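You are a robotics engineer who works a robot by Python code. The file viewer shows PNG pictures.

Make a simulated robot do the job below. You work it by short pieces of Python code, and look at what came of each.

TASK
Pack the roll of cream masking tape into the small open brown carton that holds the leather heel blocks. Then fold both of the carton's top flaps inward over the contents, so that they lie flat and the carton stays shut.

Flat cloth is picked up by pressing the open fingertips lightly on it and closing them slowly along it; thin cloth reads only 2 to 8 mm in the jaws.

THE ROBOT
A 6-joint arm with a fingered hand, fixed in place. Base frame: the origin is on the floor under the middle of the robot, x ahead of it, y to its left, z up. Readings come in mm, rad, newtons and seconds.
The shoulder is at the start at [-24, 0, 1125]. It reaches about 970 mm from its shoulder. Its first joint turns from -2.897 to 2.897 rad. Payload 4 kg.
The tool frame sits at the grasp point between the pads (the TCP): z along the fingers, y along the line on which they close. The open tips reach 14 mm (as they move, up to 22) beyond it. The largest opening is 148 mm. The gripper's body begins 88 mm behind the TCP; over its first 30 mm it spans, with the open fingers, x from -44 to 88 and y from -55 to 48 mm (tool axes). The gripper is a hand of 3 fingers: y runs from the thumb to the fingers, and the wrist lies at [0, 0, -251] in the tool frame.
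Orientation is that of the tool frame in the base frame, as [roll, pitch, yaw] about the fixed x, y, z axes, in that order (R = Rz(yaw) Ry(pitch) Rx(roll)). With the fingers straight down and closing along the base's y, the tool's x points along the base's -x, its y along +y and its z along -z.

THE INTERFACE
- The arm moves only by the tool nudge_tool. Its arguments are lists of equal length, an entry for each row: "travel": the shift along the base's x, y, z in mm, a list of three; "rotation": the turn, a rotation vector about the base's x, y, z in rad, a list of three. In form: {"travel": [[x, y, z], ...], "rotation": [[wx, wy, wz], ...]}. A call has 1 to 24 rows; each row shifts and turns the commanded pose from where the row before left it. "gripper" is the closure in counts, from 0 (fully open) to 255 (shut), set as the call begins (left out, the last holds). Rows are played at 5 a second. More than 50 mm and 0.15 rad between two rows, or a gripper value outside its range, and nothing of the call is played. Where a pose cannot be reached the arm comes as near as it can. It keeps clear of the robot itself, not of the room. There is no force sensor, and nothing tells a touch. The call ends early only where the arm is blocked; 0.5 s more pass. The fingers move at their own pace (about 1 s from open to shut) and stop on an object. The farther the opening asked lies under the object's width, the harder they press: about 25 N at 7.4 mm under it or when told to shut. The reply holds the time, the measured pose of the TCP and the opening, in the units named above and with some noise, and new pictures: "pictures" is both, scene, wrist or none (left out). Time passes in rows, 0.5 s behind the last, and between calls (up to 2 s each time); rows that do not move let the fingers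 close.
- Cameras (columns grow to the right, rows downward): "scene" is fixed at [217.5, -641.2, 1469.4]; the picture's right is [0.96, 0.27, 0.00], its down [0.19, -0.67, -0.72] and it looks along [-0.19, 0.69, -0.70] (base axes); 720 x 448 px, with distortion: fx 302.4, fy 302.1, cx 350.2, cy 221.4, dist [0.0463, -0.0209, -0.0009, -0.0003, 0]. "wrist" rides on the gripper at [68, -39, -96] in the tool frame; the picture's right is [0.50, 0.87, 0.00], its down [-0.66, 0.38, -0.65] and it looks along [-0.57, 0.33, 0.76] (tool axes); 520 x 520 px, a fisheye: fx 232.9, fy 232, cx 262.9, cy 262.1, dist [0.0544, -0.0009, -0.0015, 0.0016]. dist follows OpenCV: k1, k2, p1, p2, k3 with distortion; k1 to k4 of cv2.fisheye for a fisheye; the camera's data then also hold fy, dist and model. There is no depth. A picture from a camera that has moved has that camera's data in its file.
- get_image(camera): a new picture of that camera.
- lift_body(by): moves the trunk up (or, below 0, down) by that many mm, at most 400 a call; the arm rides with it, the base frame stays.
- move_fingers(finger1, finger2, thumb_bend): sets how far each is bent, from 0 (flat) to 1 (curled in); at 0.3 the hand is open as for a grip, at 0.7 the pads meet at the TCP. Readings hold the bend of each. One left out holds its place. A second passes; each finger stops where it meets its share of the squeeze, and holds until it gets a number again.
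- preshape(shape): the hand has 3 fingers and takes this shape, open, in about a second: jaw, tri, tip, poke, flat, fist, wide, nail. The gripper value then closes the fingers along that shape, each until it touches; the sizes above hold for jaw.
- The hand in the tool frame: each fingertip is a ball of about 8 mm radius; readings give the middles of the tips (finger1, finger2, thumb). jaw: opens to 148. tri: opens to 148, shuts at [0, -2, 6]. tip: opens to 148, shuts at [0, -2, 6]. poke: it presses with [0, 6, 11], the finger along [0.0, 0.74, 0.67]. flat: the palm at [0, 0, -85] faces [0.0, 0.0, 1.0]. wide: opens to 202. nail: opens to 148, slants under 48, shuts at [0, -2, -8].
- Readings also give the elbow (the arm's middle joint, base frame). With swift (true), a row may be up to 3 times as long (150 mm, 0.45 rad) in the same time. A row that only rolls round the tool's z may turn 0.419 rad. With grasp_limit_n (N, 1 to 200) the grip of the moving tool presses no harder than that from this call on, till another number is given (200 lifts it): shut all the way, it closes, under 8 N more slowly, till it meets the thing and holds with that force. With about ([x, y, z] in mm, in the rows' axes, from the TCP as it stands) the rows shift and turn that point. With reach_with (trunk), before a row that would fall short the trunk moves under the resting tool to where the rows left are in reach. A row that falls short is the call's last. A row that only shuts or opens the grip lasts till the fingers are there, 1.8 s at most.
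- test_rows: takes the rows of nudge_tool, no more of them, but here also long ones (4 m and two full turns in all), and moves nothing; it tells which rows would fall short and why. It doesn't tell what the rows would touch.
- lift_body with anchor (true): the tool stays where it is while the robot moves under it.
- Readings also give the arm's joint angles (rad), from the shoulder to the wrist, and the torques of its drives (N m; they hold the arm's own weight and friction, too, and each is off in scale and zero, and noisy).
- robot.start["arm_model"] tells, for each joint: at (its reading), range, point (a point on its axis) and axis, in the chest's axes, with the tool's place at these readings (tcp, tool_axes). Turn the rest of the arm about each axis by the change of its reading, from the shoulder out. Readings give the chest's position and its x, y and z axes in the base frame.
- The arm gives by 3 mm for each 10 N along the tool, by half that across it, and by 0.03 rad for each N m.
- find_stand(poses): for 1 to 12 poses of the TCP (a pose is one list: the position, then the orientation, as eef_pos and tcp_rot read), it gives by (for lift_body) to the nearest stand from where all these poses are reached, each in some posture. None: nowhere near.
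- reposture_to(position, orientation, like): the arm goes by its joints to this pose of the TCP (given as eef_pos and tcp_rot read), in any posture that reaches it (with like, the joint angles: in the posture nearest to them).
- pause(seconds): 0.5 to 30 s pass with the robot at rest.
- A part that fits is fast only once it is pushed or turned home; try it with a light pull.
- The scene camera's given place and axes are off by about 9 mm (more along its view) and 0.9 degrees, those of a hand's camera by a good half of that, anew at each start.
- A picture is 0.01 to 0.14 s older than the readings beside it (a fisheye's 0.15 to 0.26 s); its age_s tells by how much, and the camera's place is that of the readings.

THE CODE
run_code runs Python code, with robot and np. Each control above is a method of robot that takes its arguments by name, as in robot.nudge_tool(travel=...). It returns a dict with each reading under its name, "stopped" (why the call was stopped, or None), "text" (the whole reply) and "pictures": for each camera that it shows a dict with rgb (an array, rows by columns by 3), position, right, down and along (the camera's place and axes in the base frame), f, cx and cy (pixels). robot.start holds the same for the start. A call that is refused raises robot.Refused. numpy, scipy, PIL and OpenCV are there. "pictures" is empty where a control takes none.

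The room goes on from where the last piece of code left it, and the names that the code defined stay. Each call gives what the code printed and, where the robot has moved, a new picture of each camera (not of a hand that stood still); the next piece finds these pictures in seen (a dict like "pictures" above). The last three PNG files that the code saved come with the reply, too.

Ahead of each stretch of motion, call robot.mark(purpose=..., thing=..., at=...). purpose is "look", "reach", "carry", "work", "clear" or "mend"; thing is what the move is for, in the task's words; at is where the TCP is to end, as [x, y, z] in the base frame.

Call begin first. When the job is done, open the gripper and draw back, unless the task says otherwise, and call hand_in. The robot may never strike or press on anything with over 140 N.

Request:
begin()

```text
The code runs in /workdir/runs/start0.
time: 0.0
eef_pos: [473.6, -88.2, 1180.3]
tcp_rot: [-3.141, 0.0, -3.141]
finger_gap: 148.0
shape: jaw
bend: [0.3, 0.3, 0.3]
fingertips: [[70.9, 40.9, 5.9], [-71.2, 40.8, 6.2], [-0.3, -82.2, 5.9]]
joint angles: [0.19, 0.208, 0.0, 1.443, 0.026, 1.36, -1.765]
joint torques: [0.63, -14.44, -0.07, -7.18, -0.2, 0.03, -0.07]
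elbow: [137.3, -22.8, 1463.8]
trunk travel left (down, up): [-275.0, 42.0]
chest position: [-53.7, 0.1, 1129.0]
chest axes: [[0.9912, -0.0004, -0.1322], [0.0004, 1.0, 0.0], [0.1322, -0.0001, 0.9912]]
at 0 s; pictures: scene, wrist
```

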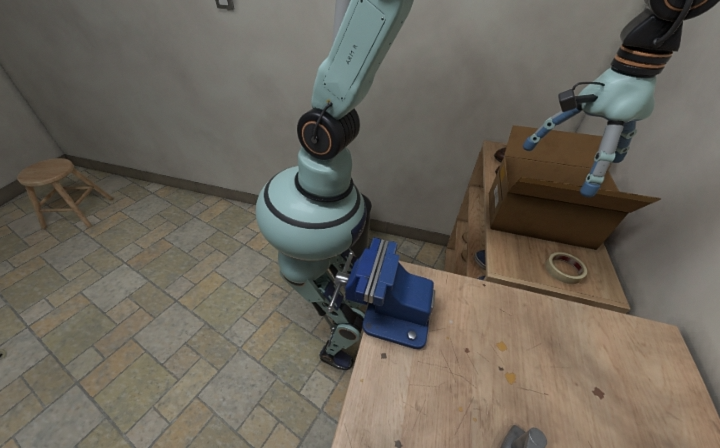

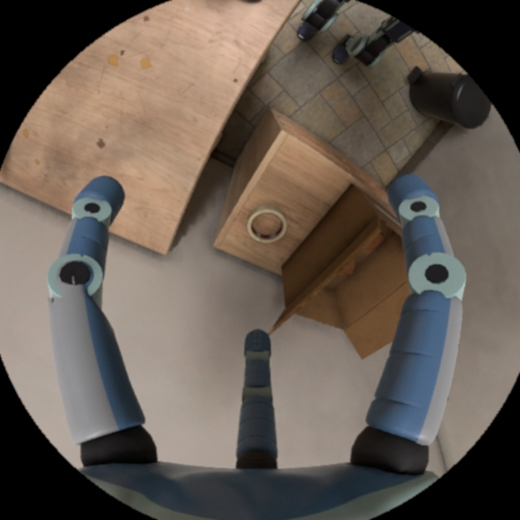

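```python
import numpy as np, cv2
from PIL import Image
s=robot.start
print(s.keys())
for k,v in s.items():
    if k!='pictures': print(k,v)
for c,p in s['pictures'].items():
    print(c,{k:v for k,v in p.items() if k!='rgb'})
def crop(rgb,x0,y0,x1,y1,z,name):
    im=Image.fromarray(rgb).crop((x0,y0,x1,y1)).resize((int((x1-x0)*z),int((y1-y0)*z)),Image.BICUBIC); im.save(name)
crop(s['pictures']['scene']['rgb'],440,80,700,340,4,'a.png')
crop(s['pictures']['wrist']['rgb'],190,140,450,400,4,'b.png')
```

```text
dict_keys(['stopped', 'text', 'time', 'eef_pos', 'tcp_rot', 'finger_gap', 'shape', 'bend', 'fingertips', 'joint angles', 'joint torques', 'elbow', 'trunk travel left (down, up)', 'chest position', 'chest axes', 'pictures', 'arm_model'])
stopped None
text time: 0.0
eef_pos: [473.6, -88.2, 1180.3]
tcp_rot: [-3.141, 0.0, -3.141]
finger_gap: 148.0
shape: jaw
bend: [0.3, 0.3, 0.3]
fingertips: [[70.9, 40.9, 5.9], [-71.2, 40.8, 6.2], [-0.3, -82.2, 5.9]]
joint angles: [0.19, 0.208, 0.0, 1.443, 0.026, 1.36, -1.765]
joint torques: [0.63, -14.44, -0.07, -7.18, -0.2, 0.03, -0.07]
elbow: [137.3, -22.8, 1463.8]
trunk travel left (down, up): [-275.0, 42.0]
chest position: [-53.7, 0.1, 1129.0]
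chest axes: [[0.9912, -0.0004, -0.1322], [0.0004, 1.0, 0.0], [0.1322, -0.0001, 0.9912]]
time 0.0
eef_pos [473.6, -88.2, 1180.3]
tcp_rot [-3.141, 0.0, -3.141]
finger_gap 148.0
shape jaw
bend [0.3, 0.3, 0.3]
fingertips [[70.9, 40.9, 5.9], [-71.2, 40.8, 6.2], [-0.3, -82.2, 5.9]]
joint angles [0.19, 0.208, 0.0, 1.443, 0.026, 1.36, -1.765]
joint torques [0.63, -14.44, -0.07, -7.18, -0.2, 0.03, -0.07]
elbow [137.3, -22.8, 1463.8]
trunk travel left (down, up) [-275.0, 42.0]
chest position [-53.7, 0.1, 1129.0]
chest axes [[0.9912, -0.0004, -0.1322], [0.0004, 1.0, 0.0], [0.1322, -0.0001, 0.9912]]
arm_model {'at': [0.19024, 0.20822, 0.0, 1.44321, 0.02566, 1.35926, -1.76435], 'range': [[-2.86234, 2.86234], [-1.46608, 2.05949], [0.0, 0.0], [0.03491, 2.56563], [-2.86234, 2.86234], [-2.00713, 2.00713], [-3.00197, 3.00197]], 'point': [[30.0, 0.0, -167.5], [30.0, 0.0, 0.0], [52.8, -4.4, 109.9], [142.5, -21.7, 358.4], [253.8, -43.1, 387.4], [483.8, -87.4, 368.5], [493.1, -87.4, 299.1]], 'axis': [[0.0, 0.0, -1.0], [0.1891, 0.982, 0.0], [0.0, 0.0, 0.0], [0.1891, 0.982, 0.0], [0.9788, -0.1885, -0.0806], [0.1911, 0.9812, 0.0256], [0.1328, 0.0, -0.9911]], 'slides': [False, False, False, False, False, False, False], 'tcp': [517.1, -87.4, 120.0], 'tool_axes': [[-0.9911, 0.0004, -0.1328], [0.0004, 1.0, 0.0], [0.1328, 0.0, -0.9911]]}
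scene {'position': array([ 217.5, -641.2, 1469.4]), 'right': array([0.9636, 0.2674, 0.    ]), 'down': array([ 0.186 , -0.6703, -0.7184]), 'along': array([-0.1921,  0.6922, -0.6957]), 'f': 302.4, 'cx': 350.2, 'cy': 221.4, 'fy': 302.1, 'dist': array([ 0.0463, -0.0209, -0.0009, -0.0003,  0.    ]), 'model': 'radial', 'age_s': 0.034}
wrist {'position': array([ 406.6, -124.9, 1277.8]), 'right': array([-0.4993,  0.8664, -0.0022]), 'down': array([0.6548, 0.3789, 0.6539]), 'along': array([ 0.5675,  0.325 , -0.7565]), 'f': 232.9, 'cx': 262.9, 'cy': 262.1, 'fy': 232.0, 'dist': array([ 0.0544, -0.0009, -0.0015,  0.0016]), 'model': 'fisheye', 'age_s': 0.221}
at 0 s; pictures: a.png, b.png
```

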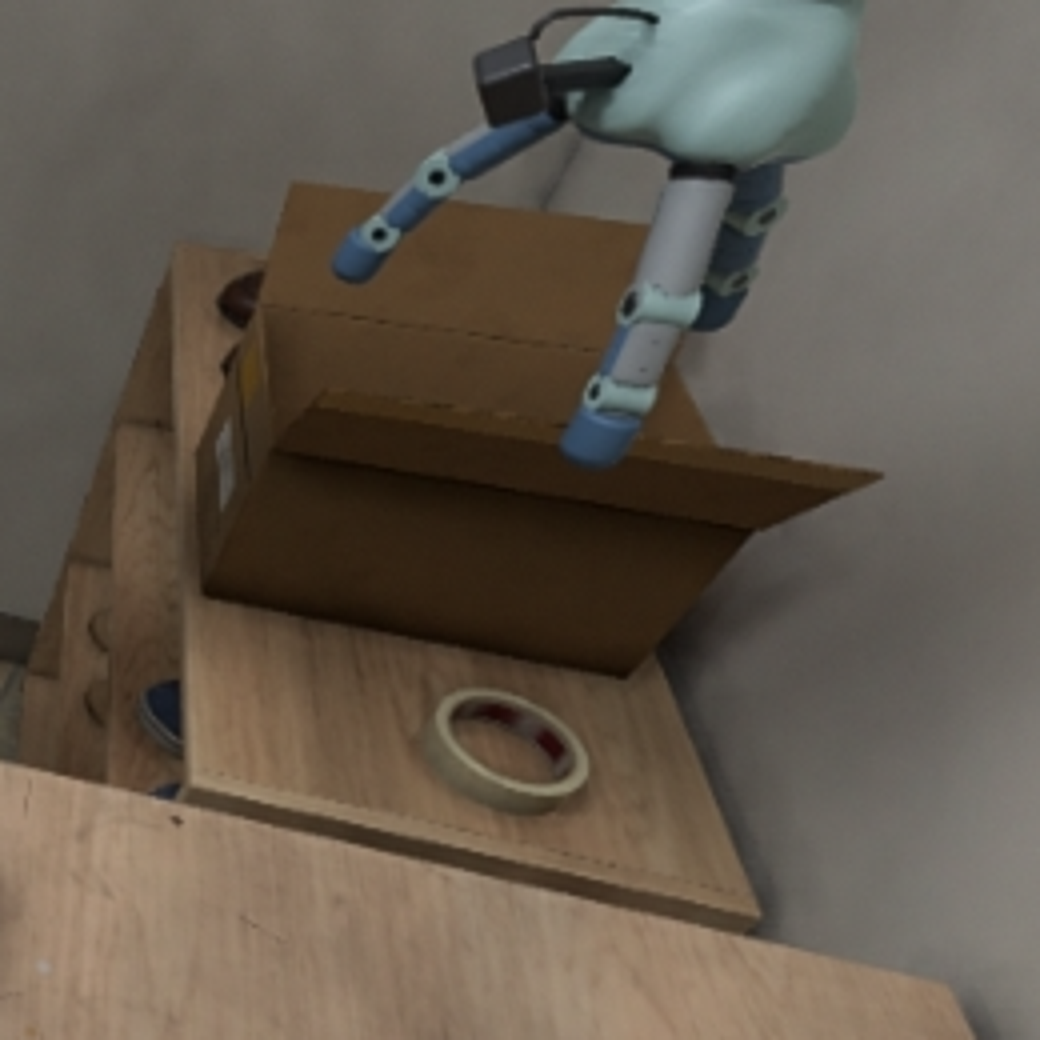

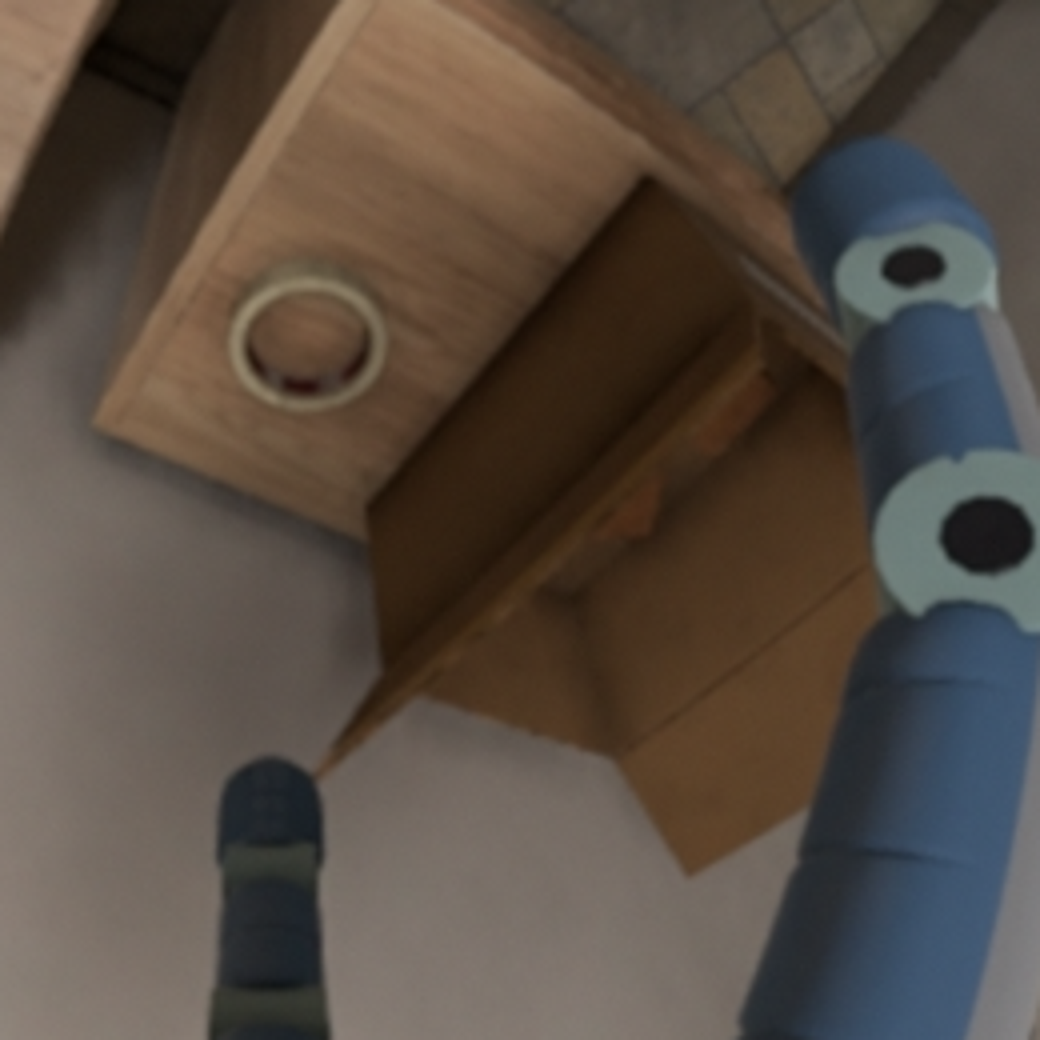

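```python
from scipy.spatial.transform import Rotation as Rot
def ray(p,u,v):
    K=np.array([[p['f'],0,p['cx']],[0,p['fy'],p['cy']],[0,0,1.]])
    pt=np.array([[[u,v]]],float)
    if p['model']=='fisheye':
        x,y=(u-p['cx'])/p['f'],(v-p['cy'])/p['fy']; td=np.hypot(x,y); k=p['dist']; t=td
        for _ in range(20): t=td/(1+k[0]*t**2+k[1]*t**4+k[2]*t**6+k[3]*t**8)
        d=np.array([np.sin(t)*x/td,np.sin(t)*y/td,np.cos(t)])
    else:
        x,y=cv2.undistortPoints(pt,K,np.array(p['dist']))[0,0]; d=np.array([x,y,1.])
    d=d[0]*p['right']+d[1]*p['down']+d[2]*p['along']
    return np.array(p['position'],float),d/np.linalg.norm(d)
def proj(p,X):
    X=np.atleast_2d(np.array(X,float))-p['position']
    c=np.stack([X@p['right'],X@p['down'],X@p['along']],1)
    if p['model']=='fisheye':
        r=np.hypot(c[:,0],c[:,1]); t=np.arctan2(r,c[:,2]); k=p['dist']
        td=t*(1+k[0]*t**2+k[1]*t**4+k[2]*t**6+k[3]*t**8)
        return np.stack([p['cx']+p['f']*td*c[:,0]/r,p['cy']+p['fy']*td*c[:,1]/r],1)
    K=np.array([[p['f'],0,p['cx']],[0,p['fy'],p['cy']],[0,0,1.]])
    return cv2.projectPoints(c,np.zeros(3),np.zeros(3),K,np.array(p['dist']))[0][:,0]
def tri(*rays):
    A=np.zeros((3,3));b=np.zeros(3)
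    for o,d in rays:
        M=np.eye(3)-np.outer(d,d);A+=M;b+=M@o
    X=np.linalg.solve(A,b)
    return X,[round(float(np.linalg.norm(np.cross(X-o,d))),1) for o,d in rays]
def onz(r,z):
    o,d=r; return o+d*(z-o[2])/d[2]
np.set_printoptions(precision=1,suppress=True)
S0=s['pictures']['scene'];W0=s['pictures']['wrist']
cs=lambda u,v:(440+u/4-.5,80+v/4-.5)
cw=lambda u,v:(190+u/4-.5,140+v/4-.5)
pts={'cab NR':((762,915),(93,425)),'bot NL':((203,595),(648,176)),'bot NR':((626,678),(366,512)),'ntip R':((885,475),(315,778)),'nh R':((757,530),(383,672)),'nh L':((272,450),(750,300)),'ntip L':((325,392),(762,360)),'fh R':((680,360),(615,757)),'tape':((512,742),(308,343))}
for k,(a,b) in pts.items():
    print(k,*tri(ray(S0,*cs(*a)),ray(W0,*cw(*b))))
print('cabNL',*tri(ray(S0,*cs(185,785)),ray(W0,274,110)))
print('table R',*tri(ray(S0,678,327),ray(W0,166,254)))
for i,t in enumerate(s['fingertips']):
    R=Rot.from_euler('xyz',s['tcp_rot']).as_matrix(); X=np.array(s['eef_pos'])+R@np.array(t)
    print(X,(proj(S0,X)+.5-[440,80])*4,(proj(W0,X)+.5-[190,140])*4,proj(W0,X))
```

```text
cab NR [797.3 -56.3 768.5] [6.9, 6.9]
bot NL [471.2 157.2 758.8] [0.5, 0.5]
bot NR [782.6 156.9 754.4] [6.4, 6.4]
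ntip R [ 781.7  104.9 1000.7] [6.6, 6.6]
nh R [782.8 158.3 907.4] [4.9, 4.9]
nh L [472.2 161.7 907.5] [2.0, 2.0]
ntip L [475.7 127.2 984.2] [2.3, 2.3]
fh R [813.1 403.6 886.6] [2.1, 2.1]
tape [663.7  34.5 784.1] [3.4, 3.4]
cabNL [428.1 -93.  817.1] [2.8, 2.8]
table R [ 797.5 -160.4  867.6] [7.2, 7.2]
[ 402.7  -47.3 1174.4] [[355.9 246.7]] [[846.2 166.6]] [[401.  181.2]]
[ 544.8  -47.4 1174.1] [[702.6 287.5]] [[285.7 749.8]] [[260.9 326.9]]
[ 473.9 -170.4 1174.4] [[598.  423.7]] [[-279.6  171.1]] [[119.6 182.3]]
at 0 s; pictures: none, as the robot has not moved
```

```python
def avg(cam,n=6):
    ps=[robot.get_image(camera=cam)['pictures'][cam] for _ in range(n)]
    p=dict(ps[-1]); p['rgb']=np.mean([q['rgb'].astype(float) for q in ps],0)
    for k in ['position','right','down','along']: p[k]=np.mean([q[k] for q in ps],0)
    return p
from PIL import ImageDraw
def view(p,x0,y0,x1,y1,z,name,gam=0.7,marks=None,lines=None,grid=20):
    a=(255*(np.clip(p['rgb'],0,255)/255.)**gam).astype(np.uint8)
    im=Image.fromarray(a).crop((x0,y0,x1,y1)).resize((int((x1-x0)*z),int((y1-y0)*z)),Image.BICUBIC)
    d=ImageDraw.Draw(im)
    T=lambda u,v:((u+.5-x0)*z,(v+.5-y0)*z)
    if grid:
        for u in range((x0//grid+1)*grid,x1,grid):
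            d.line([T(u,y0),T(u,y0+2)],fill='yellow'); d.text((T(u,y0)[0]+2,10),str(u),fill='yellow')
        for v in range((y0//grid+1)*grid,y1,grid):
            d.line([T(x0,v),T(x0+2,v)],fill='yellow'); d.text((10,T(x0,v)[1]),str(v),fill='yellow')
    if marks is not None:
        for u,v in marks:
            a,b=T(u,v); d.ellipse([a-2,b-2,a+2,b+2],outline='red')
    if lines is not None:
        for L in lines: d.line([T(*q) for q in L],fill='cyan')
    im.save(name)
S0=avg('scene');W0=avg('wrist')
print(W0['position'])
view(S0,470,110,680,320,5,'a.png')
view(W0,200,160,420,380,5,'b.png')
view(W0,0,0,520,520,2,'c.png')
```

```text
[ 406.6 -124.9 1277.8]
at 0 s; pictures: a.png, b.png, c.png
```

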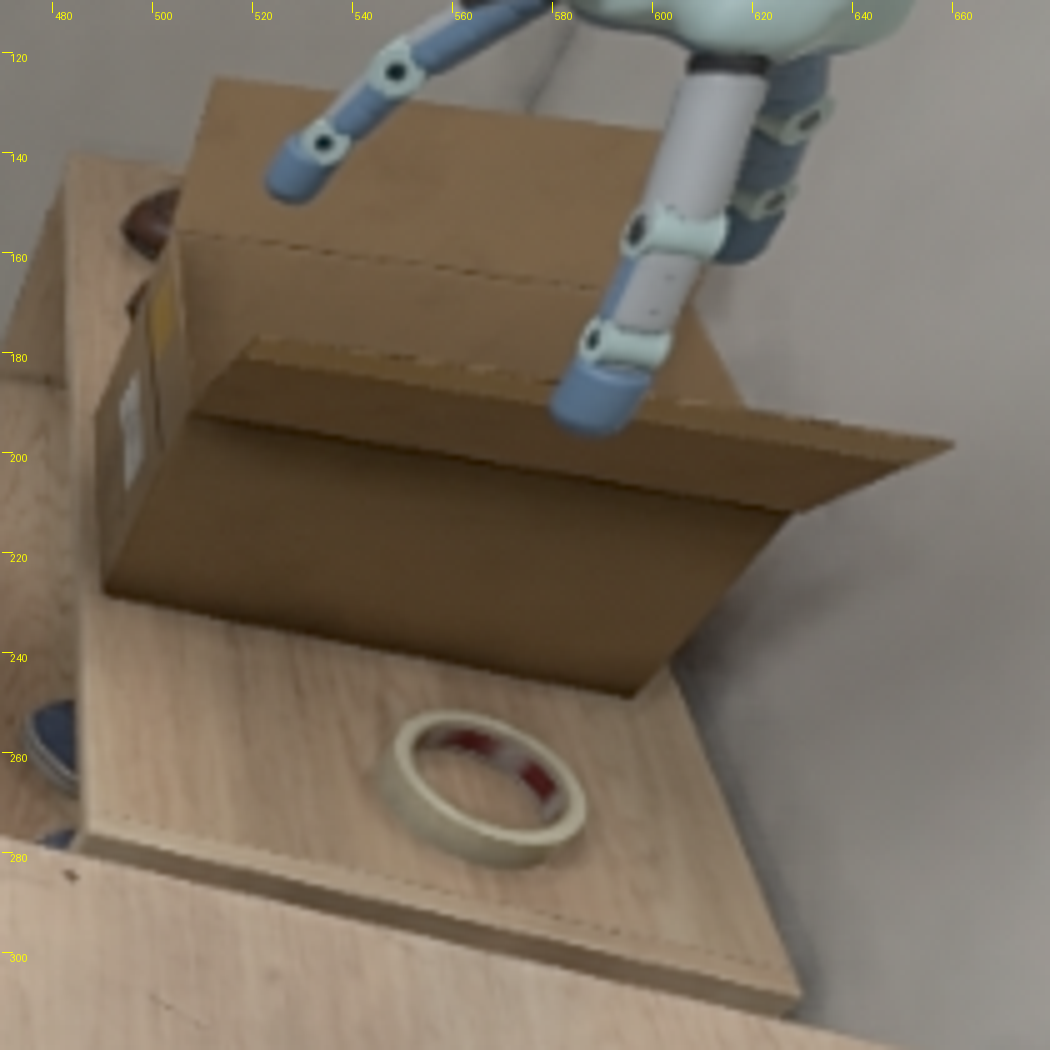

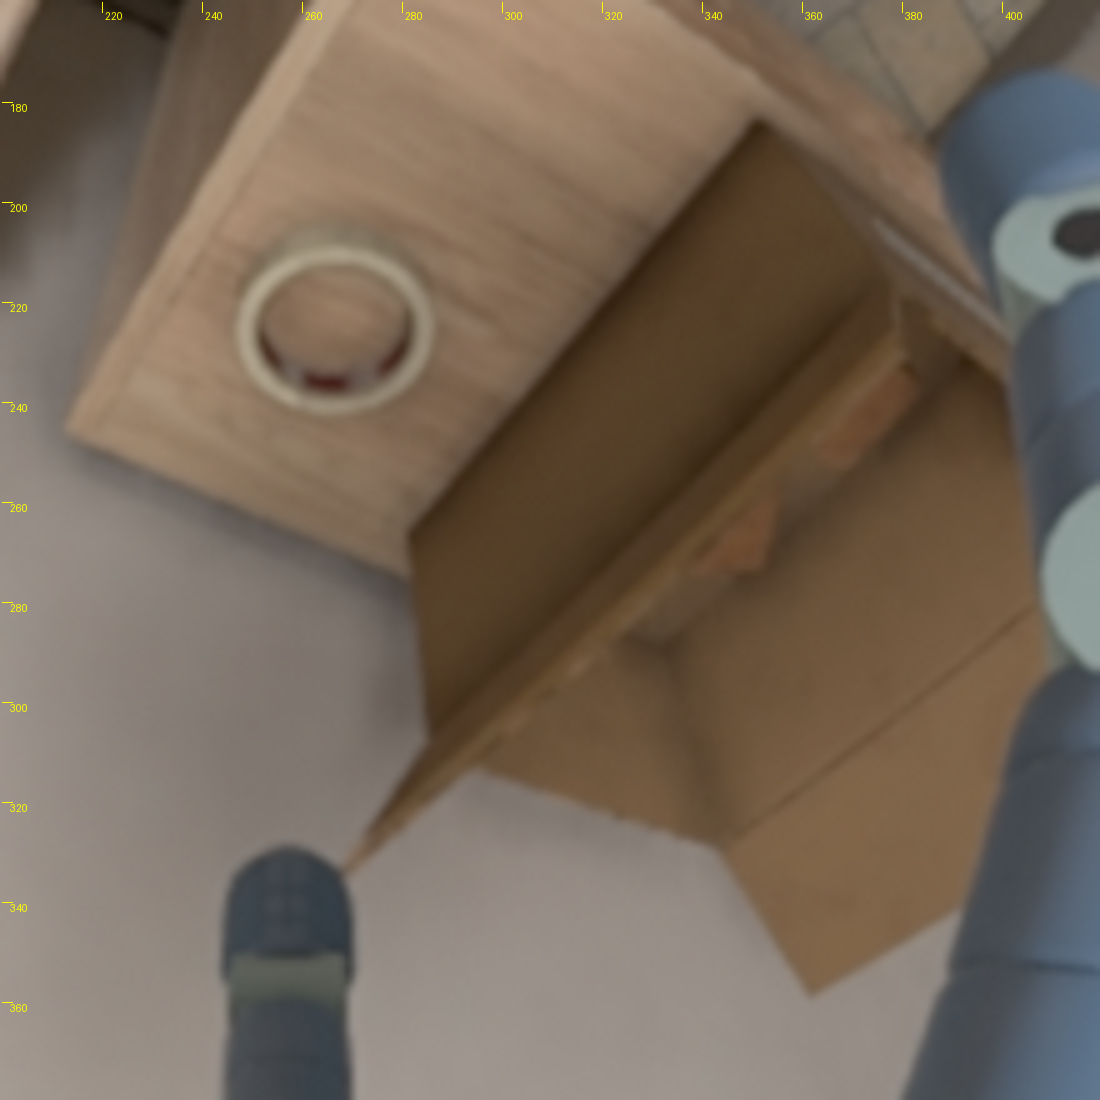

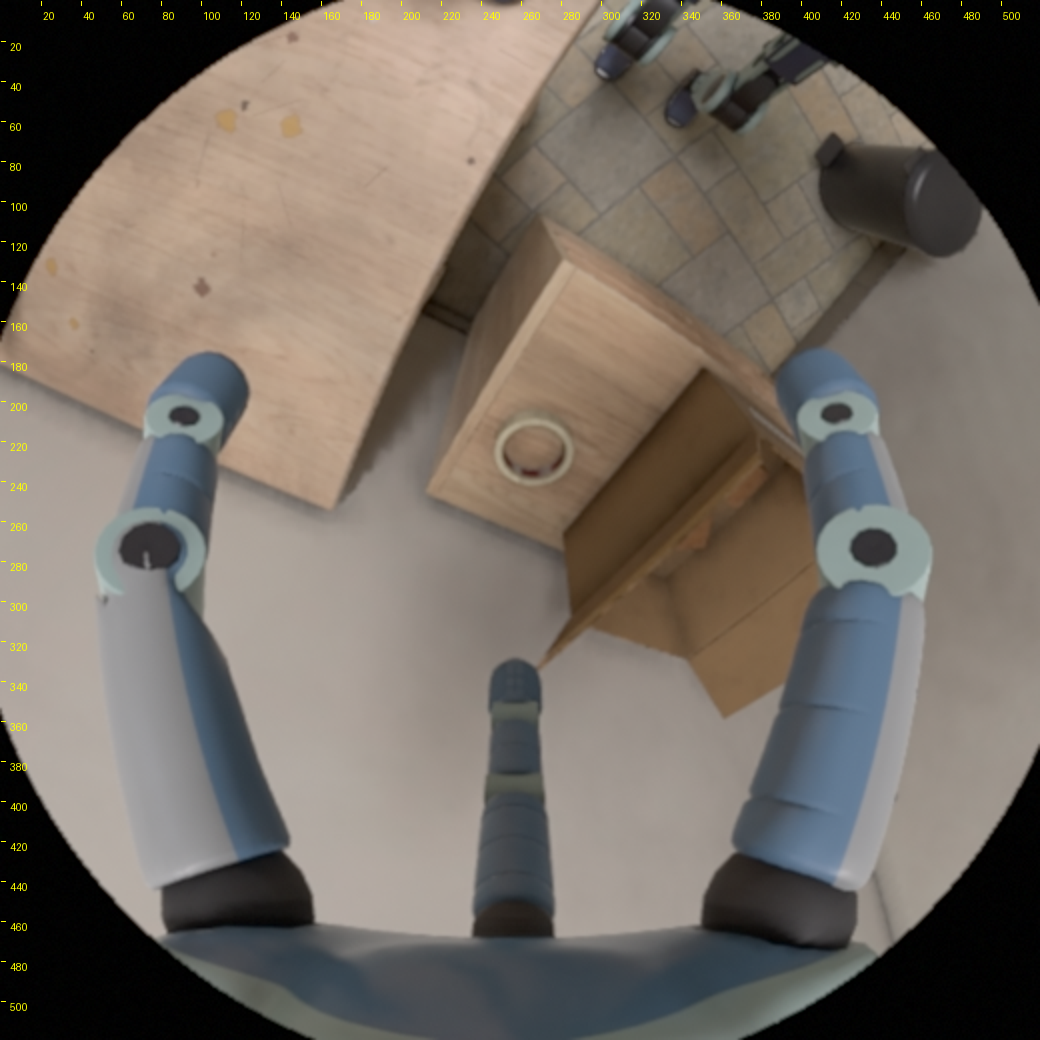

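```python
from scipy.optimize import least_squares
view(S0,440,260,720,448,4,'a.png')
view(S0,560,0,720,160,5,'b.png')
def C(x0,y0,z): return lambda u,v:(x0+u/z-.5,y0+v/z-.5)
a=C(470,110,5);b=C(200,160,5);c=C(0,0,2)
def adj(p,e,wrist):
    q=dict(p); M=np.stack([p['right'],p['down'],p['along']],1)
    M2=M@Rot.from_rotvec(e[3:]).as_matrix()
    q['position']=np.array(p['position'])+M@e[:3]; q['right'],q['down'],q['along']=M2.T
    return q
def model(m):
    cx,cy,yaw,L,Wd,z0,H,F,an,af=m
    Rz=Rot.from_euler('z',yaw).as_matrix(); P={}
    for sx,nx in((-1,'L'),(1,'R')):
        for sy,ny,ang in((-1,'N',an),(1,'F',af)):
            P['bot'+ny+nx]=[sx*L/2,sy*Wd/2,z0]; P['h'+ny+nx]=[sx*L/2,sy*Wd/2,z0+H]
            P['t'+ny+nx]=[sx*L/2,sy*(Wd/2+F*np.sin(ang)),z0+H+F*np.cos(ang)]
    return {k:Rz@np.array(v)+[cx,cy,0] for k,v in P.items()}
views={'S0':S0,'W0':W0}
obs=[('S0','botNL',a(103,594)),('S0','botNR',a(634,697)),('S0','hNL',a(189,413)),('S0','hNR',a(795,512)),('S0','tNL',a(252,339)),('S0','tNR',a(956,443)),('S0','hFL',a(176,231)),('S0','tFL',a(214,77)),('S0','botFL',a(95,415)),
('S0','cabNR',a(801,995)),('S0','cabNL',a(85,831)),('S0','tape',a(490,778)),('S0','tabR',(678,326.5)),('S0','sp1',a(70,876)),('S0','sp2',(598,392.5)),('S0','sp3',(502,346)),('S0','sp4',(511,378)),
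('W0','botNL',b(760,119)),('W0','botNR',b(409,536)),('W0','hNR',b(429,740)),('W0','tNL',b(903,352)),('W0','hFR',b(720,848)),('W0','tFR',b(810,996)),('W0','cabNR',b(66,431)),('W0','cabNL',c(568,260)),('W0','tape',b(335,329)),('W0','tabR',c(332,510)),('W0','sp1',c(471,160)),('W0','sp2',c(201,287)),('W0','sp3',c(291,126)),('W0','sp4',c(226,120))]
def solve(obs,views,m0,verbose=True):
    free=sorted({n for _,n,_ in obs}-set(model(m0)))
    X0=[tri(*[ray(views[v],*uv) for v,k,uv in obs if k==n])[0] for n in free]
    def unpack(x):
        P=model(x[12:22]); P.update({n:x[22+3*i:25+3*i] for i,n in enumerate(free)}); return P
    def res(x):
        P=unpack(x); V={k:adj(p,x[:6] if k[0]=='S' else x[6:12],0) for k,p in views.items()}
        r=[(proj(V[v],P[n])[0]-uv)/0.7 for v,n,uv in obs]
        r+=[x[:3]/[5,5,8],x[3:6]/0.01,x[6:9]/3.5,x[9:12]/0.006]
        r+=[np.array([P[n][2]-x[17] for n in P if n.startswith('cab')])/1.]
        tz=np.array([P[n][2] for n in P if n.startswith(('sp','tab'))]); r+=[(tz-tz.mean())/.5]
        return np.concatenate(r)
    o=least_squares(res,np.concatenate([np.zeros(12),m0,np.ravel(X0)]),x_scale='jac',loss='soft_l1',f_scale=1.5)
    x=o.x;P=unpack(x); sd=np.sqrt(np.diag(np.linalg.inv(o.jac.T@o.jac)))
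    if verbose:
        print('eS',x[:3],x[3:6]*1000,'eW',x[6:9],x[9:12]*1000)
        print('box',np.round(x[12:22],3).tolist(),'\n sd',np.round(sd[12:22],2).tolist())
        for n in P: print(n,P[n])
        for (v,n,uv),r in zip(obs,o.fun[:2*len(obs)].reshape(-1,2)*.7):
            if np.hypot(*r)>1.2: print('res',v,n,r)
    return x,P
x,P=solve(obs,views,[627,280,0,310,240,757,150,110,.5,.5])
```

```text
eS [  2.4  -5.  -10.3] [ 3.6 -2.9 -9.8] eW [-0.  -2.9  1.1] [-2.7  1.7 10.1]
box [616.31, 242.769, -0.016, 297.437, 198.763, 785.304, 149.886, 99.136, 0.519, 0.508] 
 sd [6.59, 9.26, 0.01, 5.27, 4.42, 9.68, 3.14, 2.51, 0.02, 0.05]
botNL [466.  145.8 785.3]
hNL [466.  145.8 935.2]
tNL [ 465.3   96.6 1021.3]
botFL [469.2 344.5 785.3]
hFL [469.2 344.5 935.2]
tFL [ 469.9  392.7 1021.8]
botNR [763.4 141.  785.3]
hNR [763.4 141.  935.2]
tNR [ 762.7   91.9 1021.3]
botFR [766.6 339.8 785.3]
hFR [766.6 339.8 935.2]
tFR [ 767.3  388.  1021.8]
cabNL [449.1 -50.8 785.2]
cabNR [787.6 -57.1 785.5]
sp1 [ 407.3 -168.8  889.6]
sp2 [ 591.3 -348.2  889.7]
sp3 [ 436.2 -308.8  889.7]
sp4 [ 447.4 -366.2  889.7]
tabR [ 784.  -161.6  889.5]
tape [652.5  27.  810. ]
res S0 tNR [-1.2  0.2]
res S0 hFL [-1.2  0.4]
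at 0 s; pictures: a.png, b.png
```

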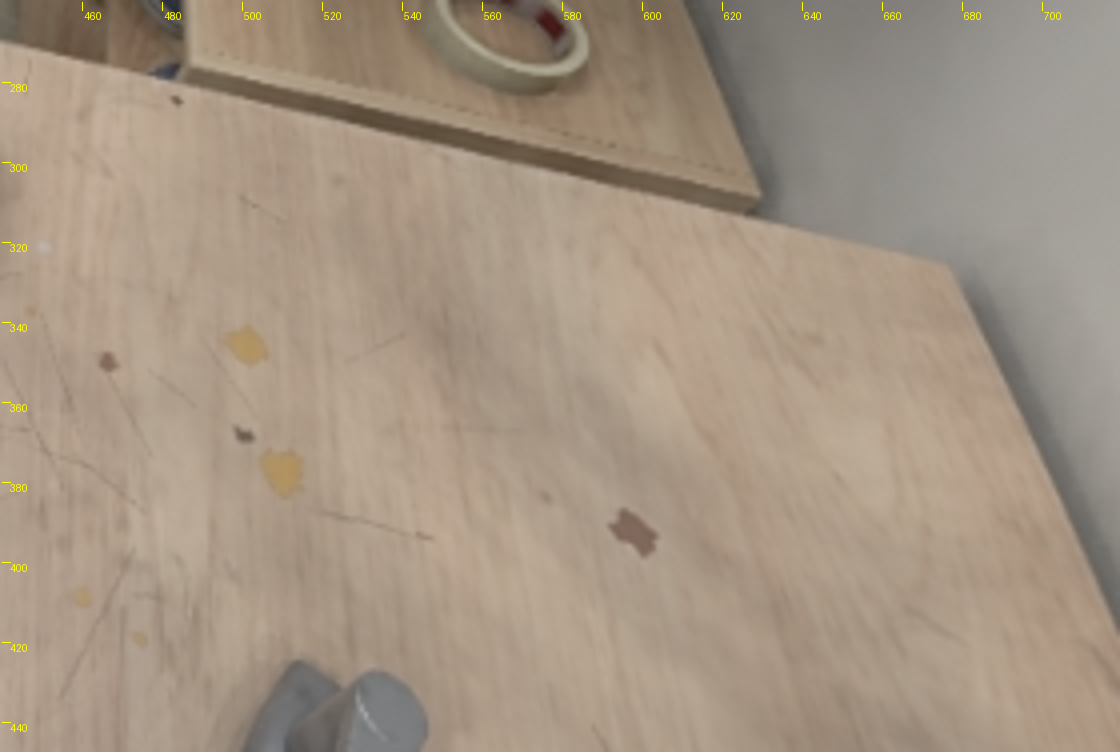

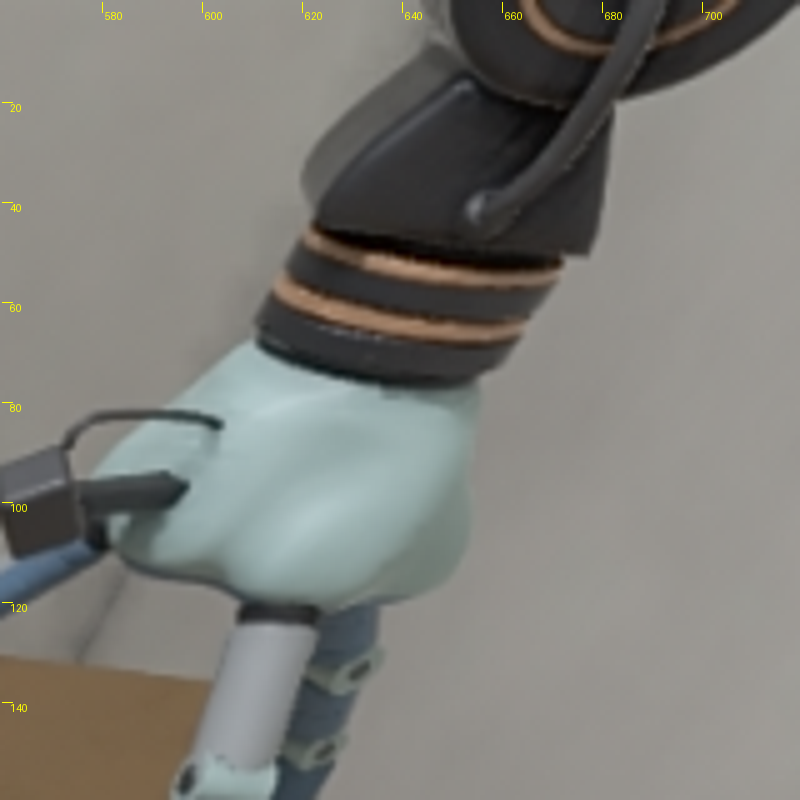

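```python
from scipy.spatial.transform import Slerp
from scipy.interpolate import PchipInterpolator
RD=Rot.from_euler('xyz',[np.pi,0,np.pi])
cmd={'p':np.array(s['eef_pos'],float),'R':Rot.from_euler('xyz',s['tcp_rot'])}
def plan(wps,v=40,w=0.12,ease=True,p0=None,R0=None):
    """wps: list of (pos, Rot or None); smooth path through them"""
    ps=[cmd['p'] if p0 is None else np.array(p0,float)];Rs=[cmd['R'] if R0 is None else R0]
    for p,R in wps: ps.append(np.array(p,float));Rs.append(Rs[-1] if R is None else R)
    seg=[max(np.linalg.norm(ps[i+1]-ps[i])/v,(Rs[i+1]*Rs[i].inv()).magnitude()/w,1e-3) for i in range(len(wps))]
    t=np.concatenate([[0],np.cumsum(seg)])
    fp=PchipInterpolator(t,np.array(ps)) if len(ps)>2 else (lambda u:ps[0]+np.outer(u/t[-1],ps[1]-ps[0]))
    fr=Slerp(t,Rot.concatenate(Rs))
    n=int(np.ceil(t[-1]))
    while True:
        wt=np.ones(n)
        if ease and n>=2:
            wt=np.ones(n+1); wt[0]=wt[-1]=.55
            if n>=4: wt[1]=wt[-2]=.9
        u=np.clip(np.concatenate([[0],np.cumsum(wt)])/wt.sum()*t[-1],0,t[-1])
        Pp=fp(u);RR=fr(u)
        tr=np.diff(Pp,axis=0); ro=np.array([(RR[i+1]*RR[i].inv()).as_rotvec() for i in range(len(u)-1)])
        if np.linalg.norm(tr,axis=1).max()<49.5 and np.linalg.norm(ro,axis=1).max()<.148: break
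        n+=1
    return tr,ro,ps[-1],Rs[-1]
def show(r):
    print('stopped',r['stopped'],'t',r['time'],'pos',r['eef_pos'],'rot',r['tcp_rot'],'gap',r['finger_gap'],'bend',r['bend'])
    print('  cmd',cmd['p'],'err',np.array(r['eef_pos'])-cmd['p'],'roterr(mrad)',1000*(Rot.from_euler('xyz',r['tcp_rot'])*cmd['R'].inv()).as_rotvec())
    print('  q',r['joint angles'],'tau',r['joint torques'],'elbow',r['elbow'],'chest',r['chest position'])
def go(wps,v=40,w=0.12,ease=True,**kw):
    global last
    tr,ro,p,R=plan(wps,v,w,ease)
    for i in range(0,len(tr),24):
        r=robot.nudge_tool(travel=tr[i:i+24].tolist(),rotation=ro[i:i+24].tolist(),**kw)
        if r['stopped']: print(r['text']); break
    cmd['p'],cmd['R']=p,R; last=r; show(r); return r
def test(wps,**kw):
    tr,ro,p,R=plan(wps,v=45,w=.14,**kw)
    if len(tr)>24:
        ps=[cmd['p']]+[np.array(p,float) for p,_ in wps];Rs=[cmd['R']]
        for _,R in wps: Rs.append(Rs[-1] if R is None else R)
        tr=np.diff(ps,axis=0);ro=np.array([(Rs[i+1]*Rs[i].inv()).as_rotvec() for i in range(len(wps))])
    print(robot.test_rows(travel=tr.tolist(),rotation=ro.tolist())['text'])
test([((640,-5,980),RD),((652,27,790),None),((640,0,1080),None),((616,243,1080),None),((616,243,830),None),((616,243,1080),None),((616,420,1080),None)])
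```

```text
would fall short: row 7 (row 7: the arm is stretched; short by 150.0 mm and 0.0 rad; no clear posture reaches the last pose from here; it does with the tool turned by [0.367, -0.367, 0.0] rad about the base axes; with reach_with the robot looks for a place from which the rows are in reach)
fingertips at the last pose, as now bent (base frame): [[546.0, 462.0, 1074.0], [688.0, 462.0, 1074.0], [617.0, 339.0, 1074.0]]
at 0 s; pictures: scene, wrist
```

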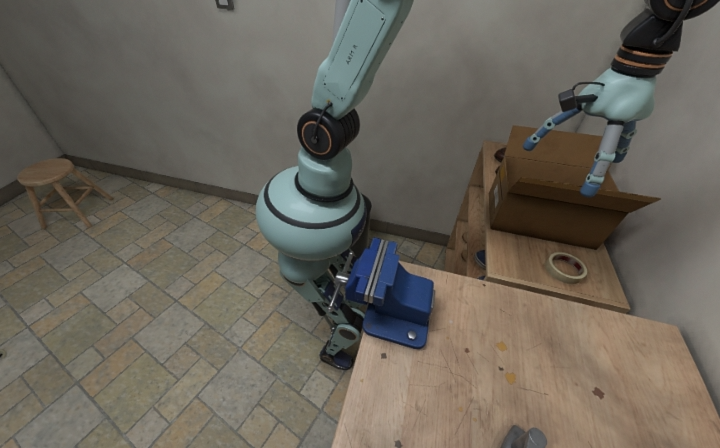

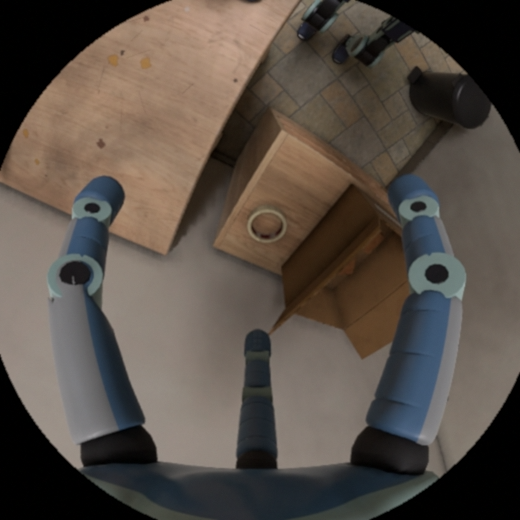

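```python
robot.mark(purpose='reach',thing='roll of cream masking tape',at=[652,27,797])
r=go([((600,-25,1060),RD),((645,5,930),RD)],v=45)
S1=avg('scene');W1=avg('wrist')
view(S1,470,110,680,320,5,'a.png')
view(W1,0,0,520,520,2,'c.png')
```

```text
stopped None t 2.3 pos [645.0, 5.5, 929.6] rot [-3.141, 0.0, -3.141] gap 148.0 bend [0.3, 0.3, 0.3]
  cmd [645.   5. 930.] err [ 0.   0.5 -0.4] roterr(mrad) [-0.6 -0.   0.6]
  q [-0.009, 0.89, 0.0, 0.972, -0.002, 1.147, -1.56] tau [0.14, -23.18, 0.3, -6.45, -0.01, -0.04, 0.02] elbow [315.6, 5.0, 1287.0] chest [-53.7, -0.0, 1129.1]
at 2 s; pictures: scene, wrist, a.png, c.png
```

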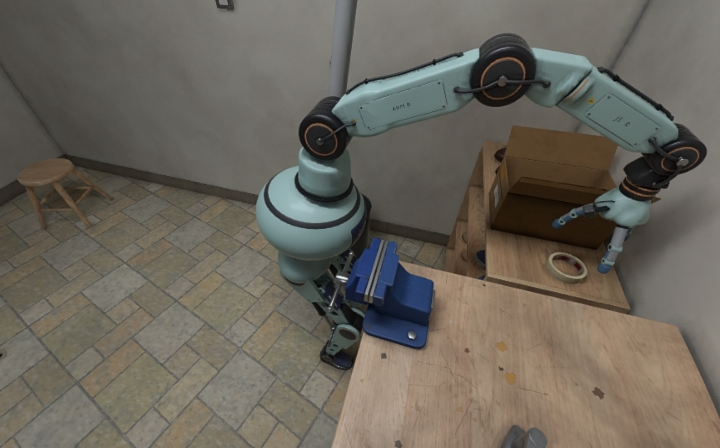

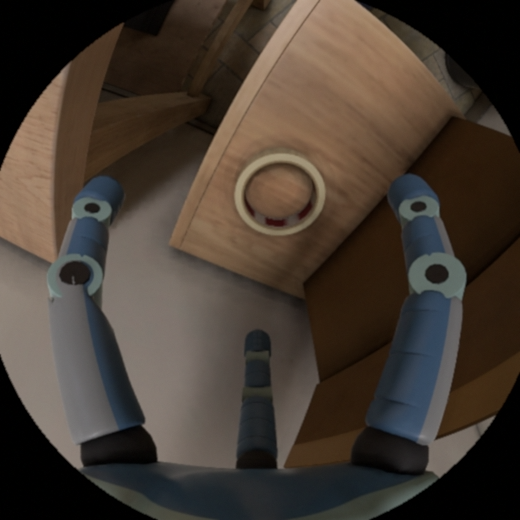

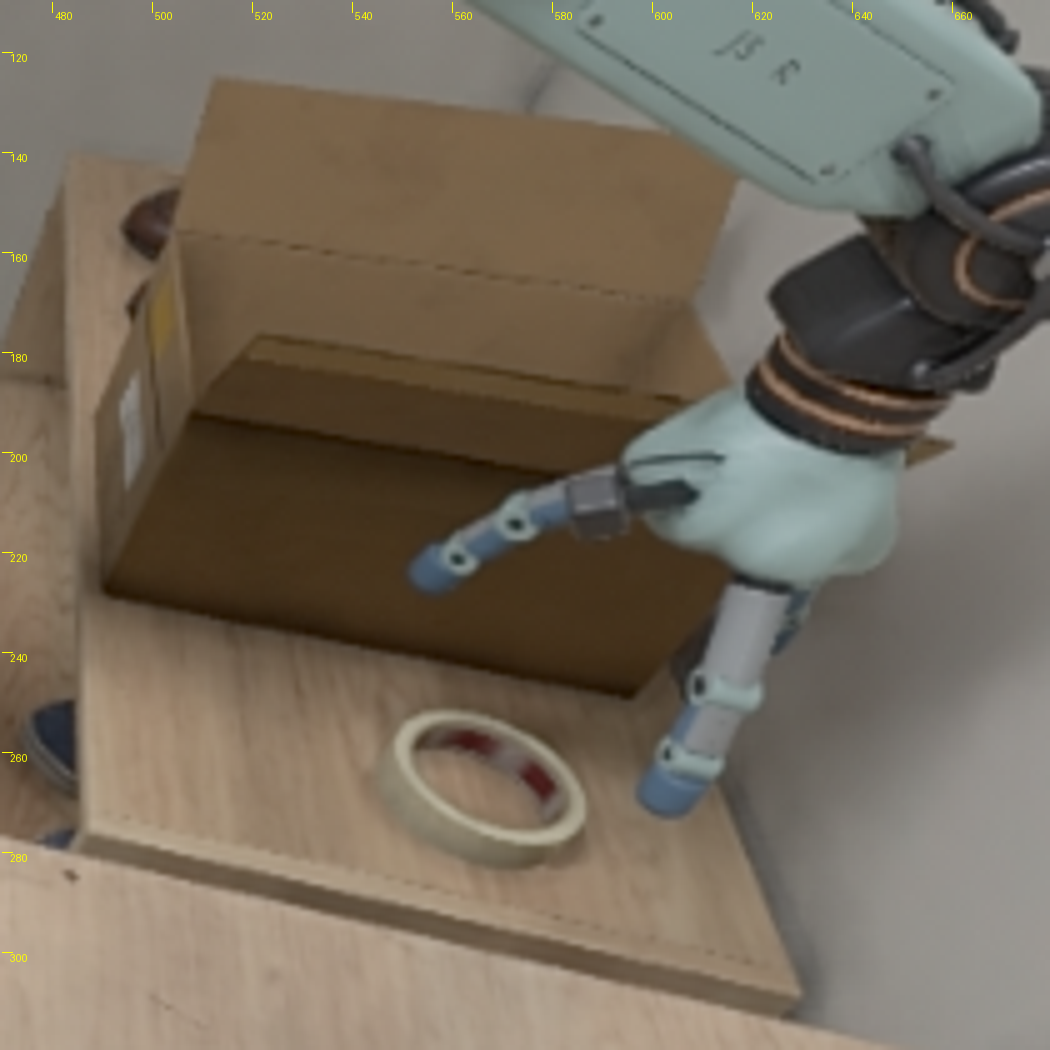

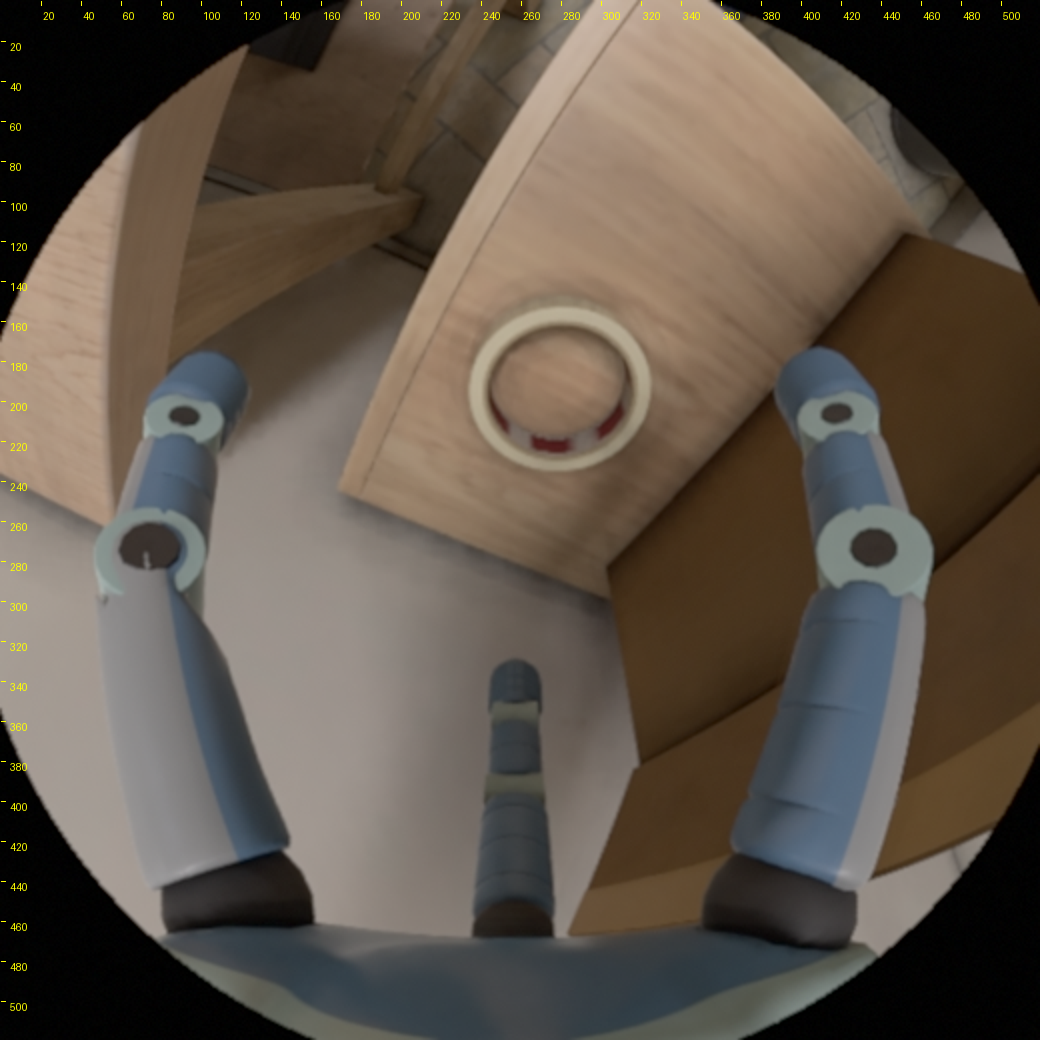

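```python
views['W1']=W1
obs+=[('W1','botNL',c(905,233)),('W1','botNR',c(607,568)),('W1','hNR',c(640,766)),('W1','tNR',c(568,936)),('W1','cabNR',c(338,490)),('S0','hFR',a(692,301))]
obs=[o for o in obs if o[1]!='tape']
x,P=solve(obs,views,x[12:22])
def V(k): return adj(views[k],x[:6] if k[0]=='S' else x[6:12],0)
rim={'W1':[c(469,390),c(651,385),c(562,306),c(555,471),c(495,330),c(625,328),c(624,445),c(494,447)],
'W0':[b(238,328),b(434,326),b(338,245),b(332,414)],
'S0':[a(394,752),a(587,805),a(450,711),a(530,845)]}
def rr(t):
    out=[]
    for k,L in rim.items():
        for uv in L:
            o,d=ray(V(k),*uv); X=onz((o,d),t[2]); out.append((np.hypot(*(X[:2]-t[:2]))-t[3])/np.linalg.norm(X-o)*250)
    return out
o=least_squares(rr,[652,27,810,50]);print(o.x,o.fun); tape=o.x
th=np.linspace(0,2*np.pi,60)
def circ(t,z,r=None): r=t[3] if r is None else r; return np.stack([t[0]+r*np.cos(th),t[1]+r*np.sin(th),0*th+z],1)
view(V('W1'),210,130,350,270,7,'a.png',lines=[proj(V('W1'),circ(tape,tape[2])),proj(V('W1'),circ(tape,x[17]))])
view(V('S0'),530,235,600,295,14,'b.png',lines=[proj(V('S0'),circ(tape,tape[2])),proj(V('S0'),circ(tape,x[17]))])
def tips(r):
    R=Rot.from_euler('xyz',r['tcp_rot']); return np.array(r['eef_pos'])+R.apply(r['fingertips'])
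print((proj(V('S0'),tips(last))+.5-[470,110])*5)
print((proj(V('S0'),tips(s))+.5-[470,110])*5)
print((proj(V('W1'),tips(last))+.5)*2)
```

```text
eS [ 3.2 -5.9 -9.3] [ 7.3 -3.3 -9.7] eW [-0.2 -3.4  1. ] [-6.8  8.7 13.5]
box [615.893, 246.952, -0.015, 297.393, 197.54, 786.264, 152.097, 100.997, 0.552, 0.52] 
 sd [4.1, 4.39, 0.01, 1.92, 2.48, 4.27, 1.44, 1.22, 0.01, 0.05]
botNL [465.7 150.5 786.3]
hNL [465.7 150.5 938.4]
tNL [ 464.9   97.5 1024.3]
botFL [468.7 348.  786.3]
hFL [468.7 348.  938.4]
tFL [ 469.5  398.2 1026. ]
botNR [763.1 145.9 786.3]
hNR [763.1 145.9 938.4]
tNR [ 762.3   92.9 1024.3]
botFR [766.1 343.4 786.3]
hFR [766.1 343.4 938.4]
tFR [ 766.8  393.6 1026. ]
cabNL [448.5 -46.8 786.2]
cabNR [788.1 -51.3 786.2]
sp1 [ 407.  -165.6  889.8]
sp2 [ 590.9 -344.4  889.8]
sp3 [ 435.9 -304.9  889.8]
sp4 [ 447.2 -362.1  889.8]
tabR [ 783.7 -157.9  889.6]
res S0 tNL [ 1.2 -0.4]
res W0 hNR [0.4 1.8]
res W0 tabR [-1.2  0.3]
[654.3  35.2 808.5  46.5] [-0.5 -0.  -0.5  0.3  0.5  0.1  0.1 -0.2  0.6 -0.7  0.8  0.1  0.1 -0.
  0.3 -0.2]
[[421.5 586.5]
 [740.3 643.2]
 [650.1 801.8]]
[[280.5 199.9]
 [706.6 255. ]
 [572.5 423.9]]
[[801.  370.4]
 [521.4 661.5]
 [231.  379.6]]
at 2 s; pictures: a.png, b.png
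```

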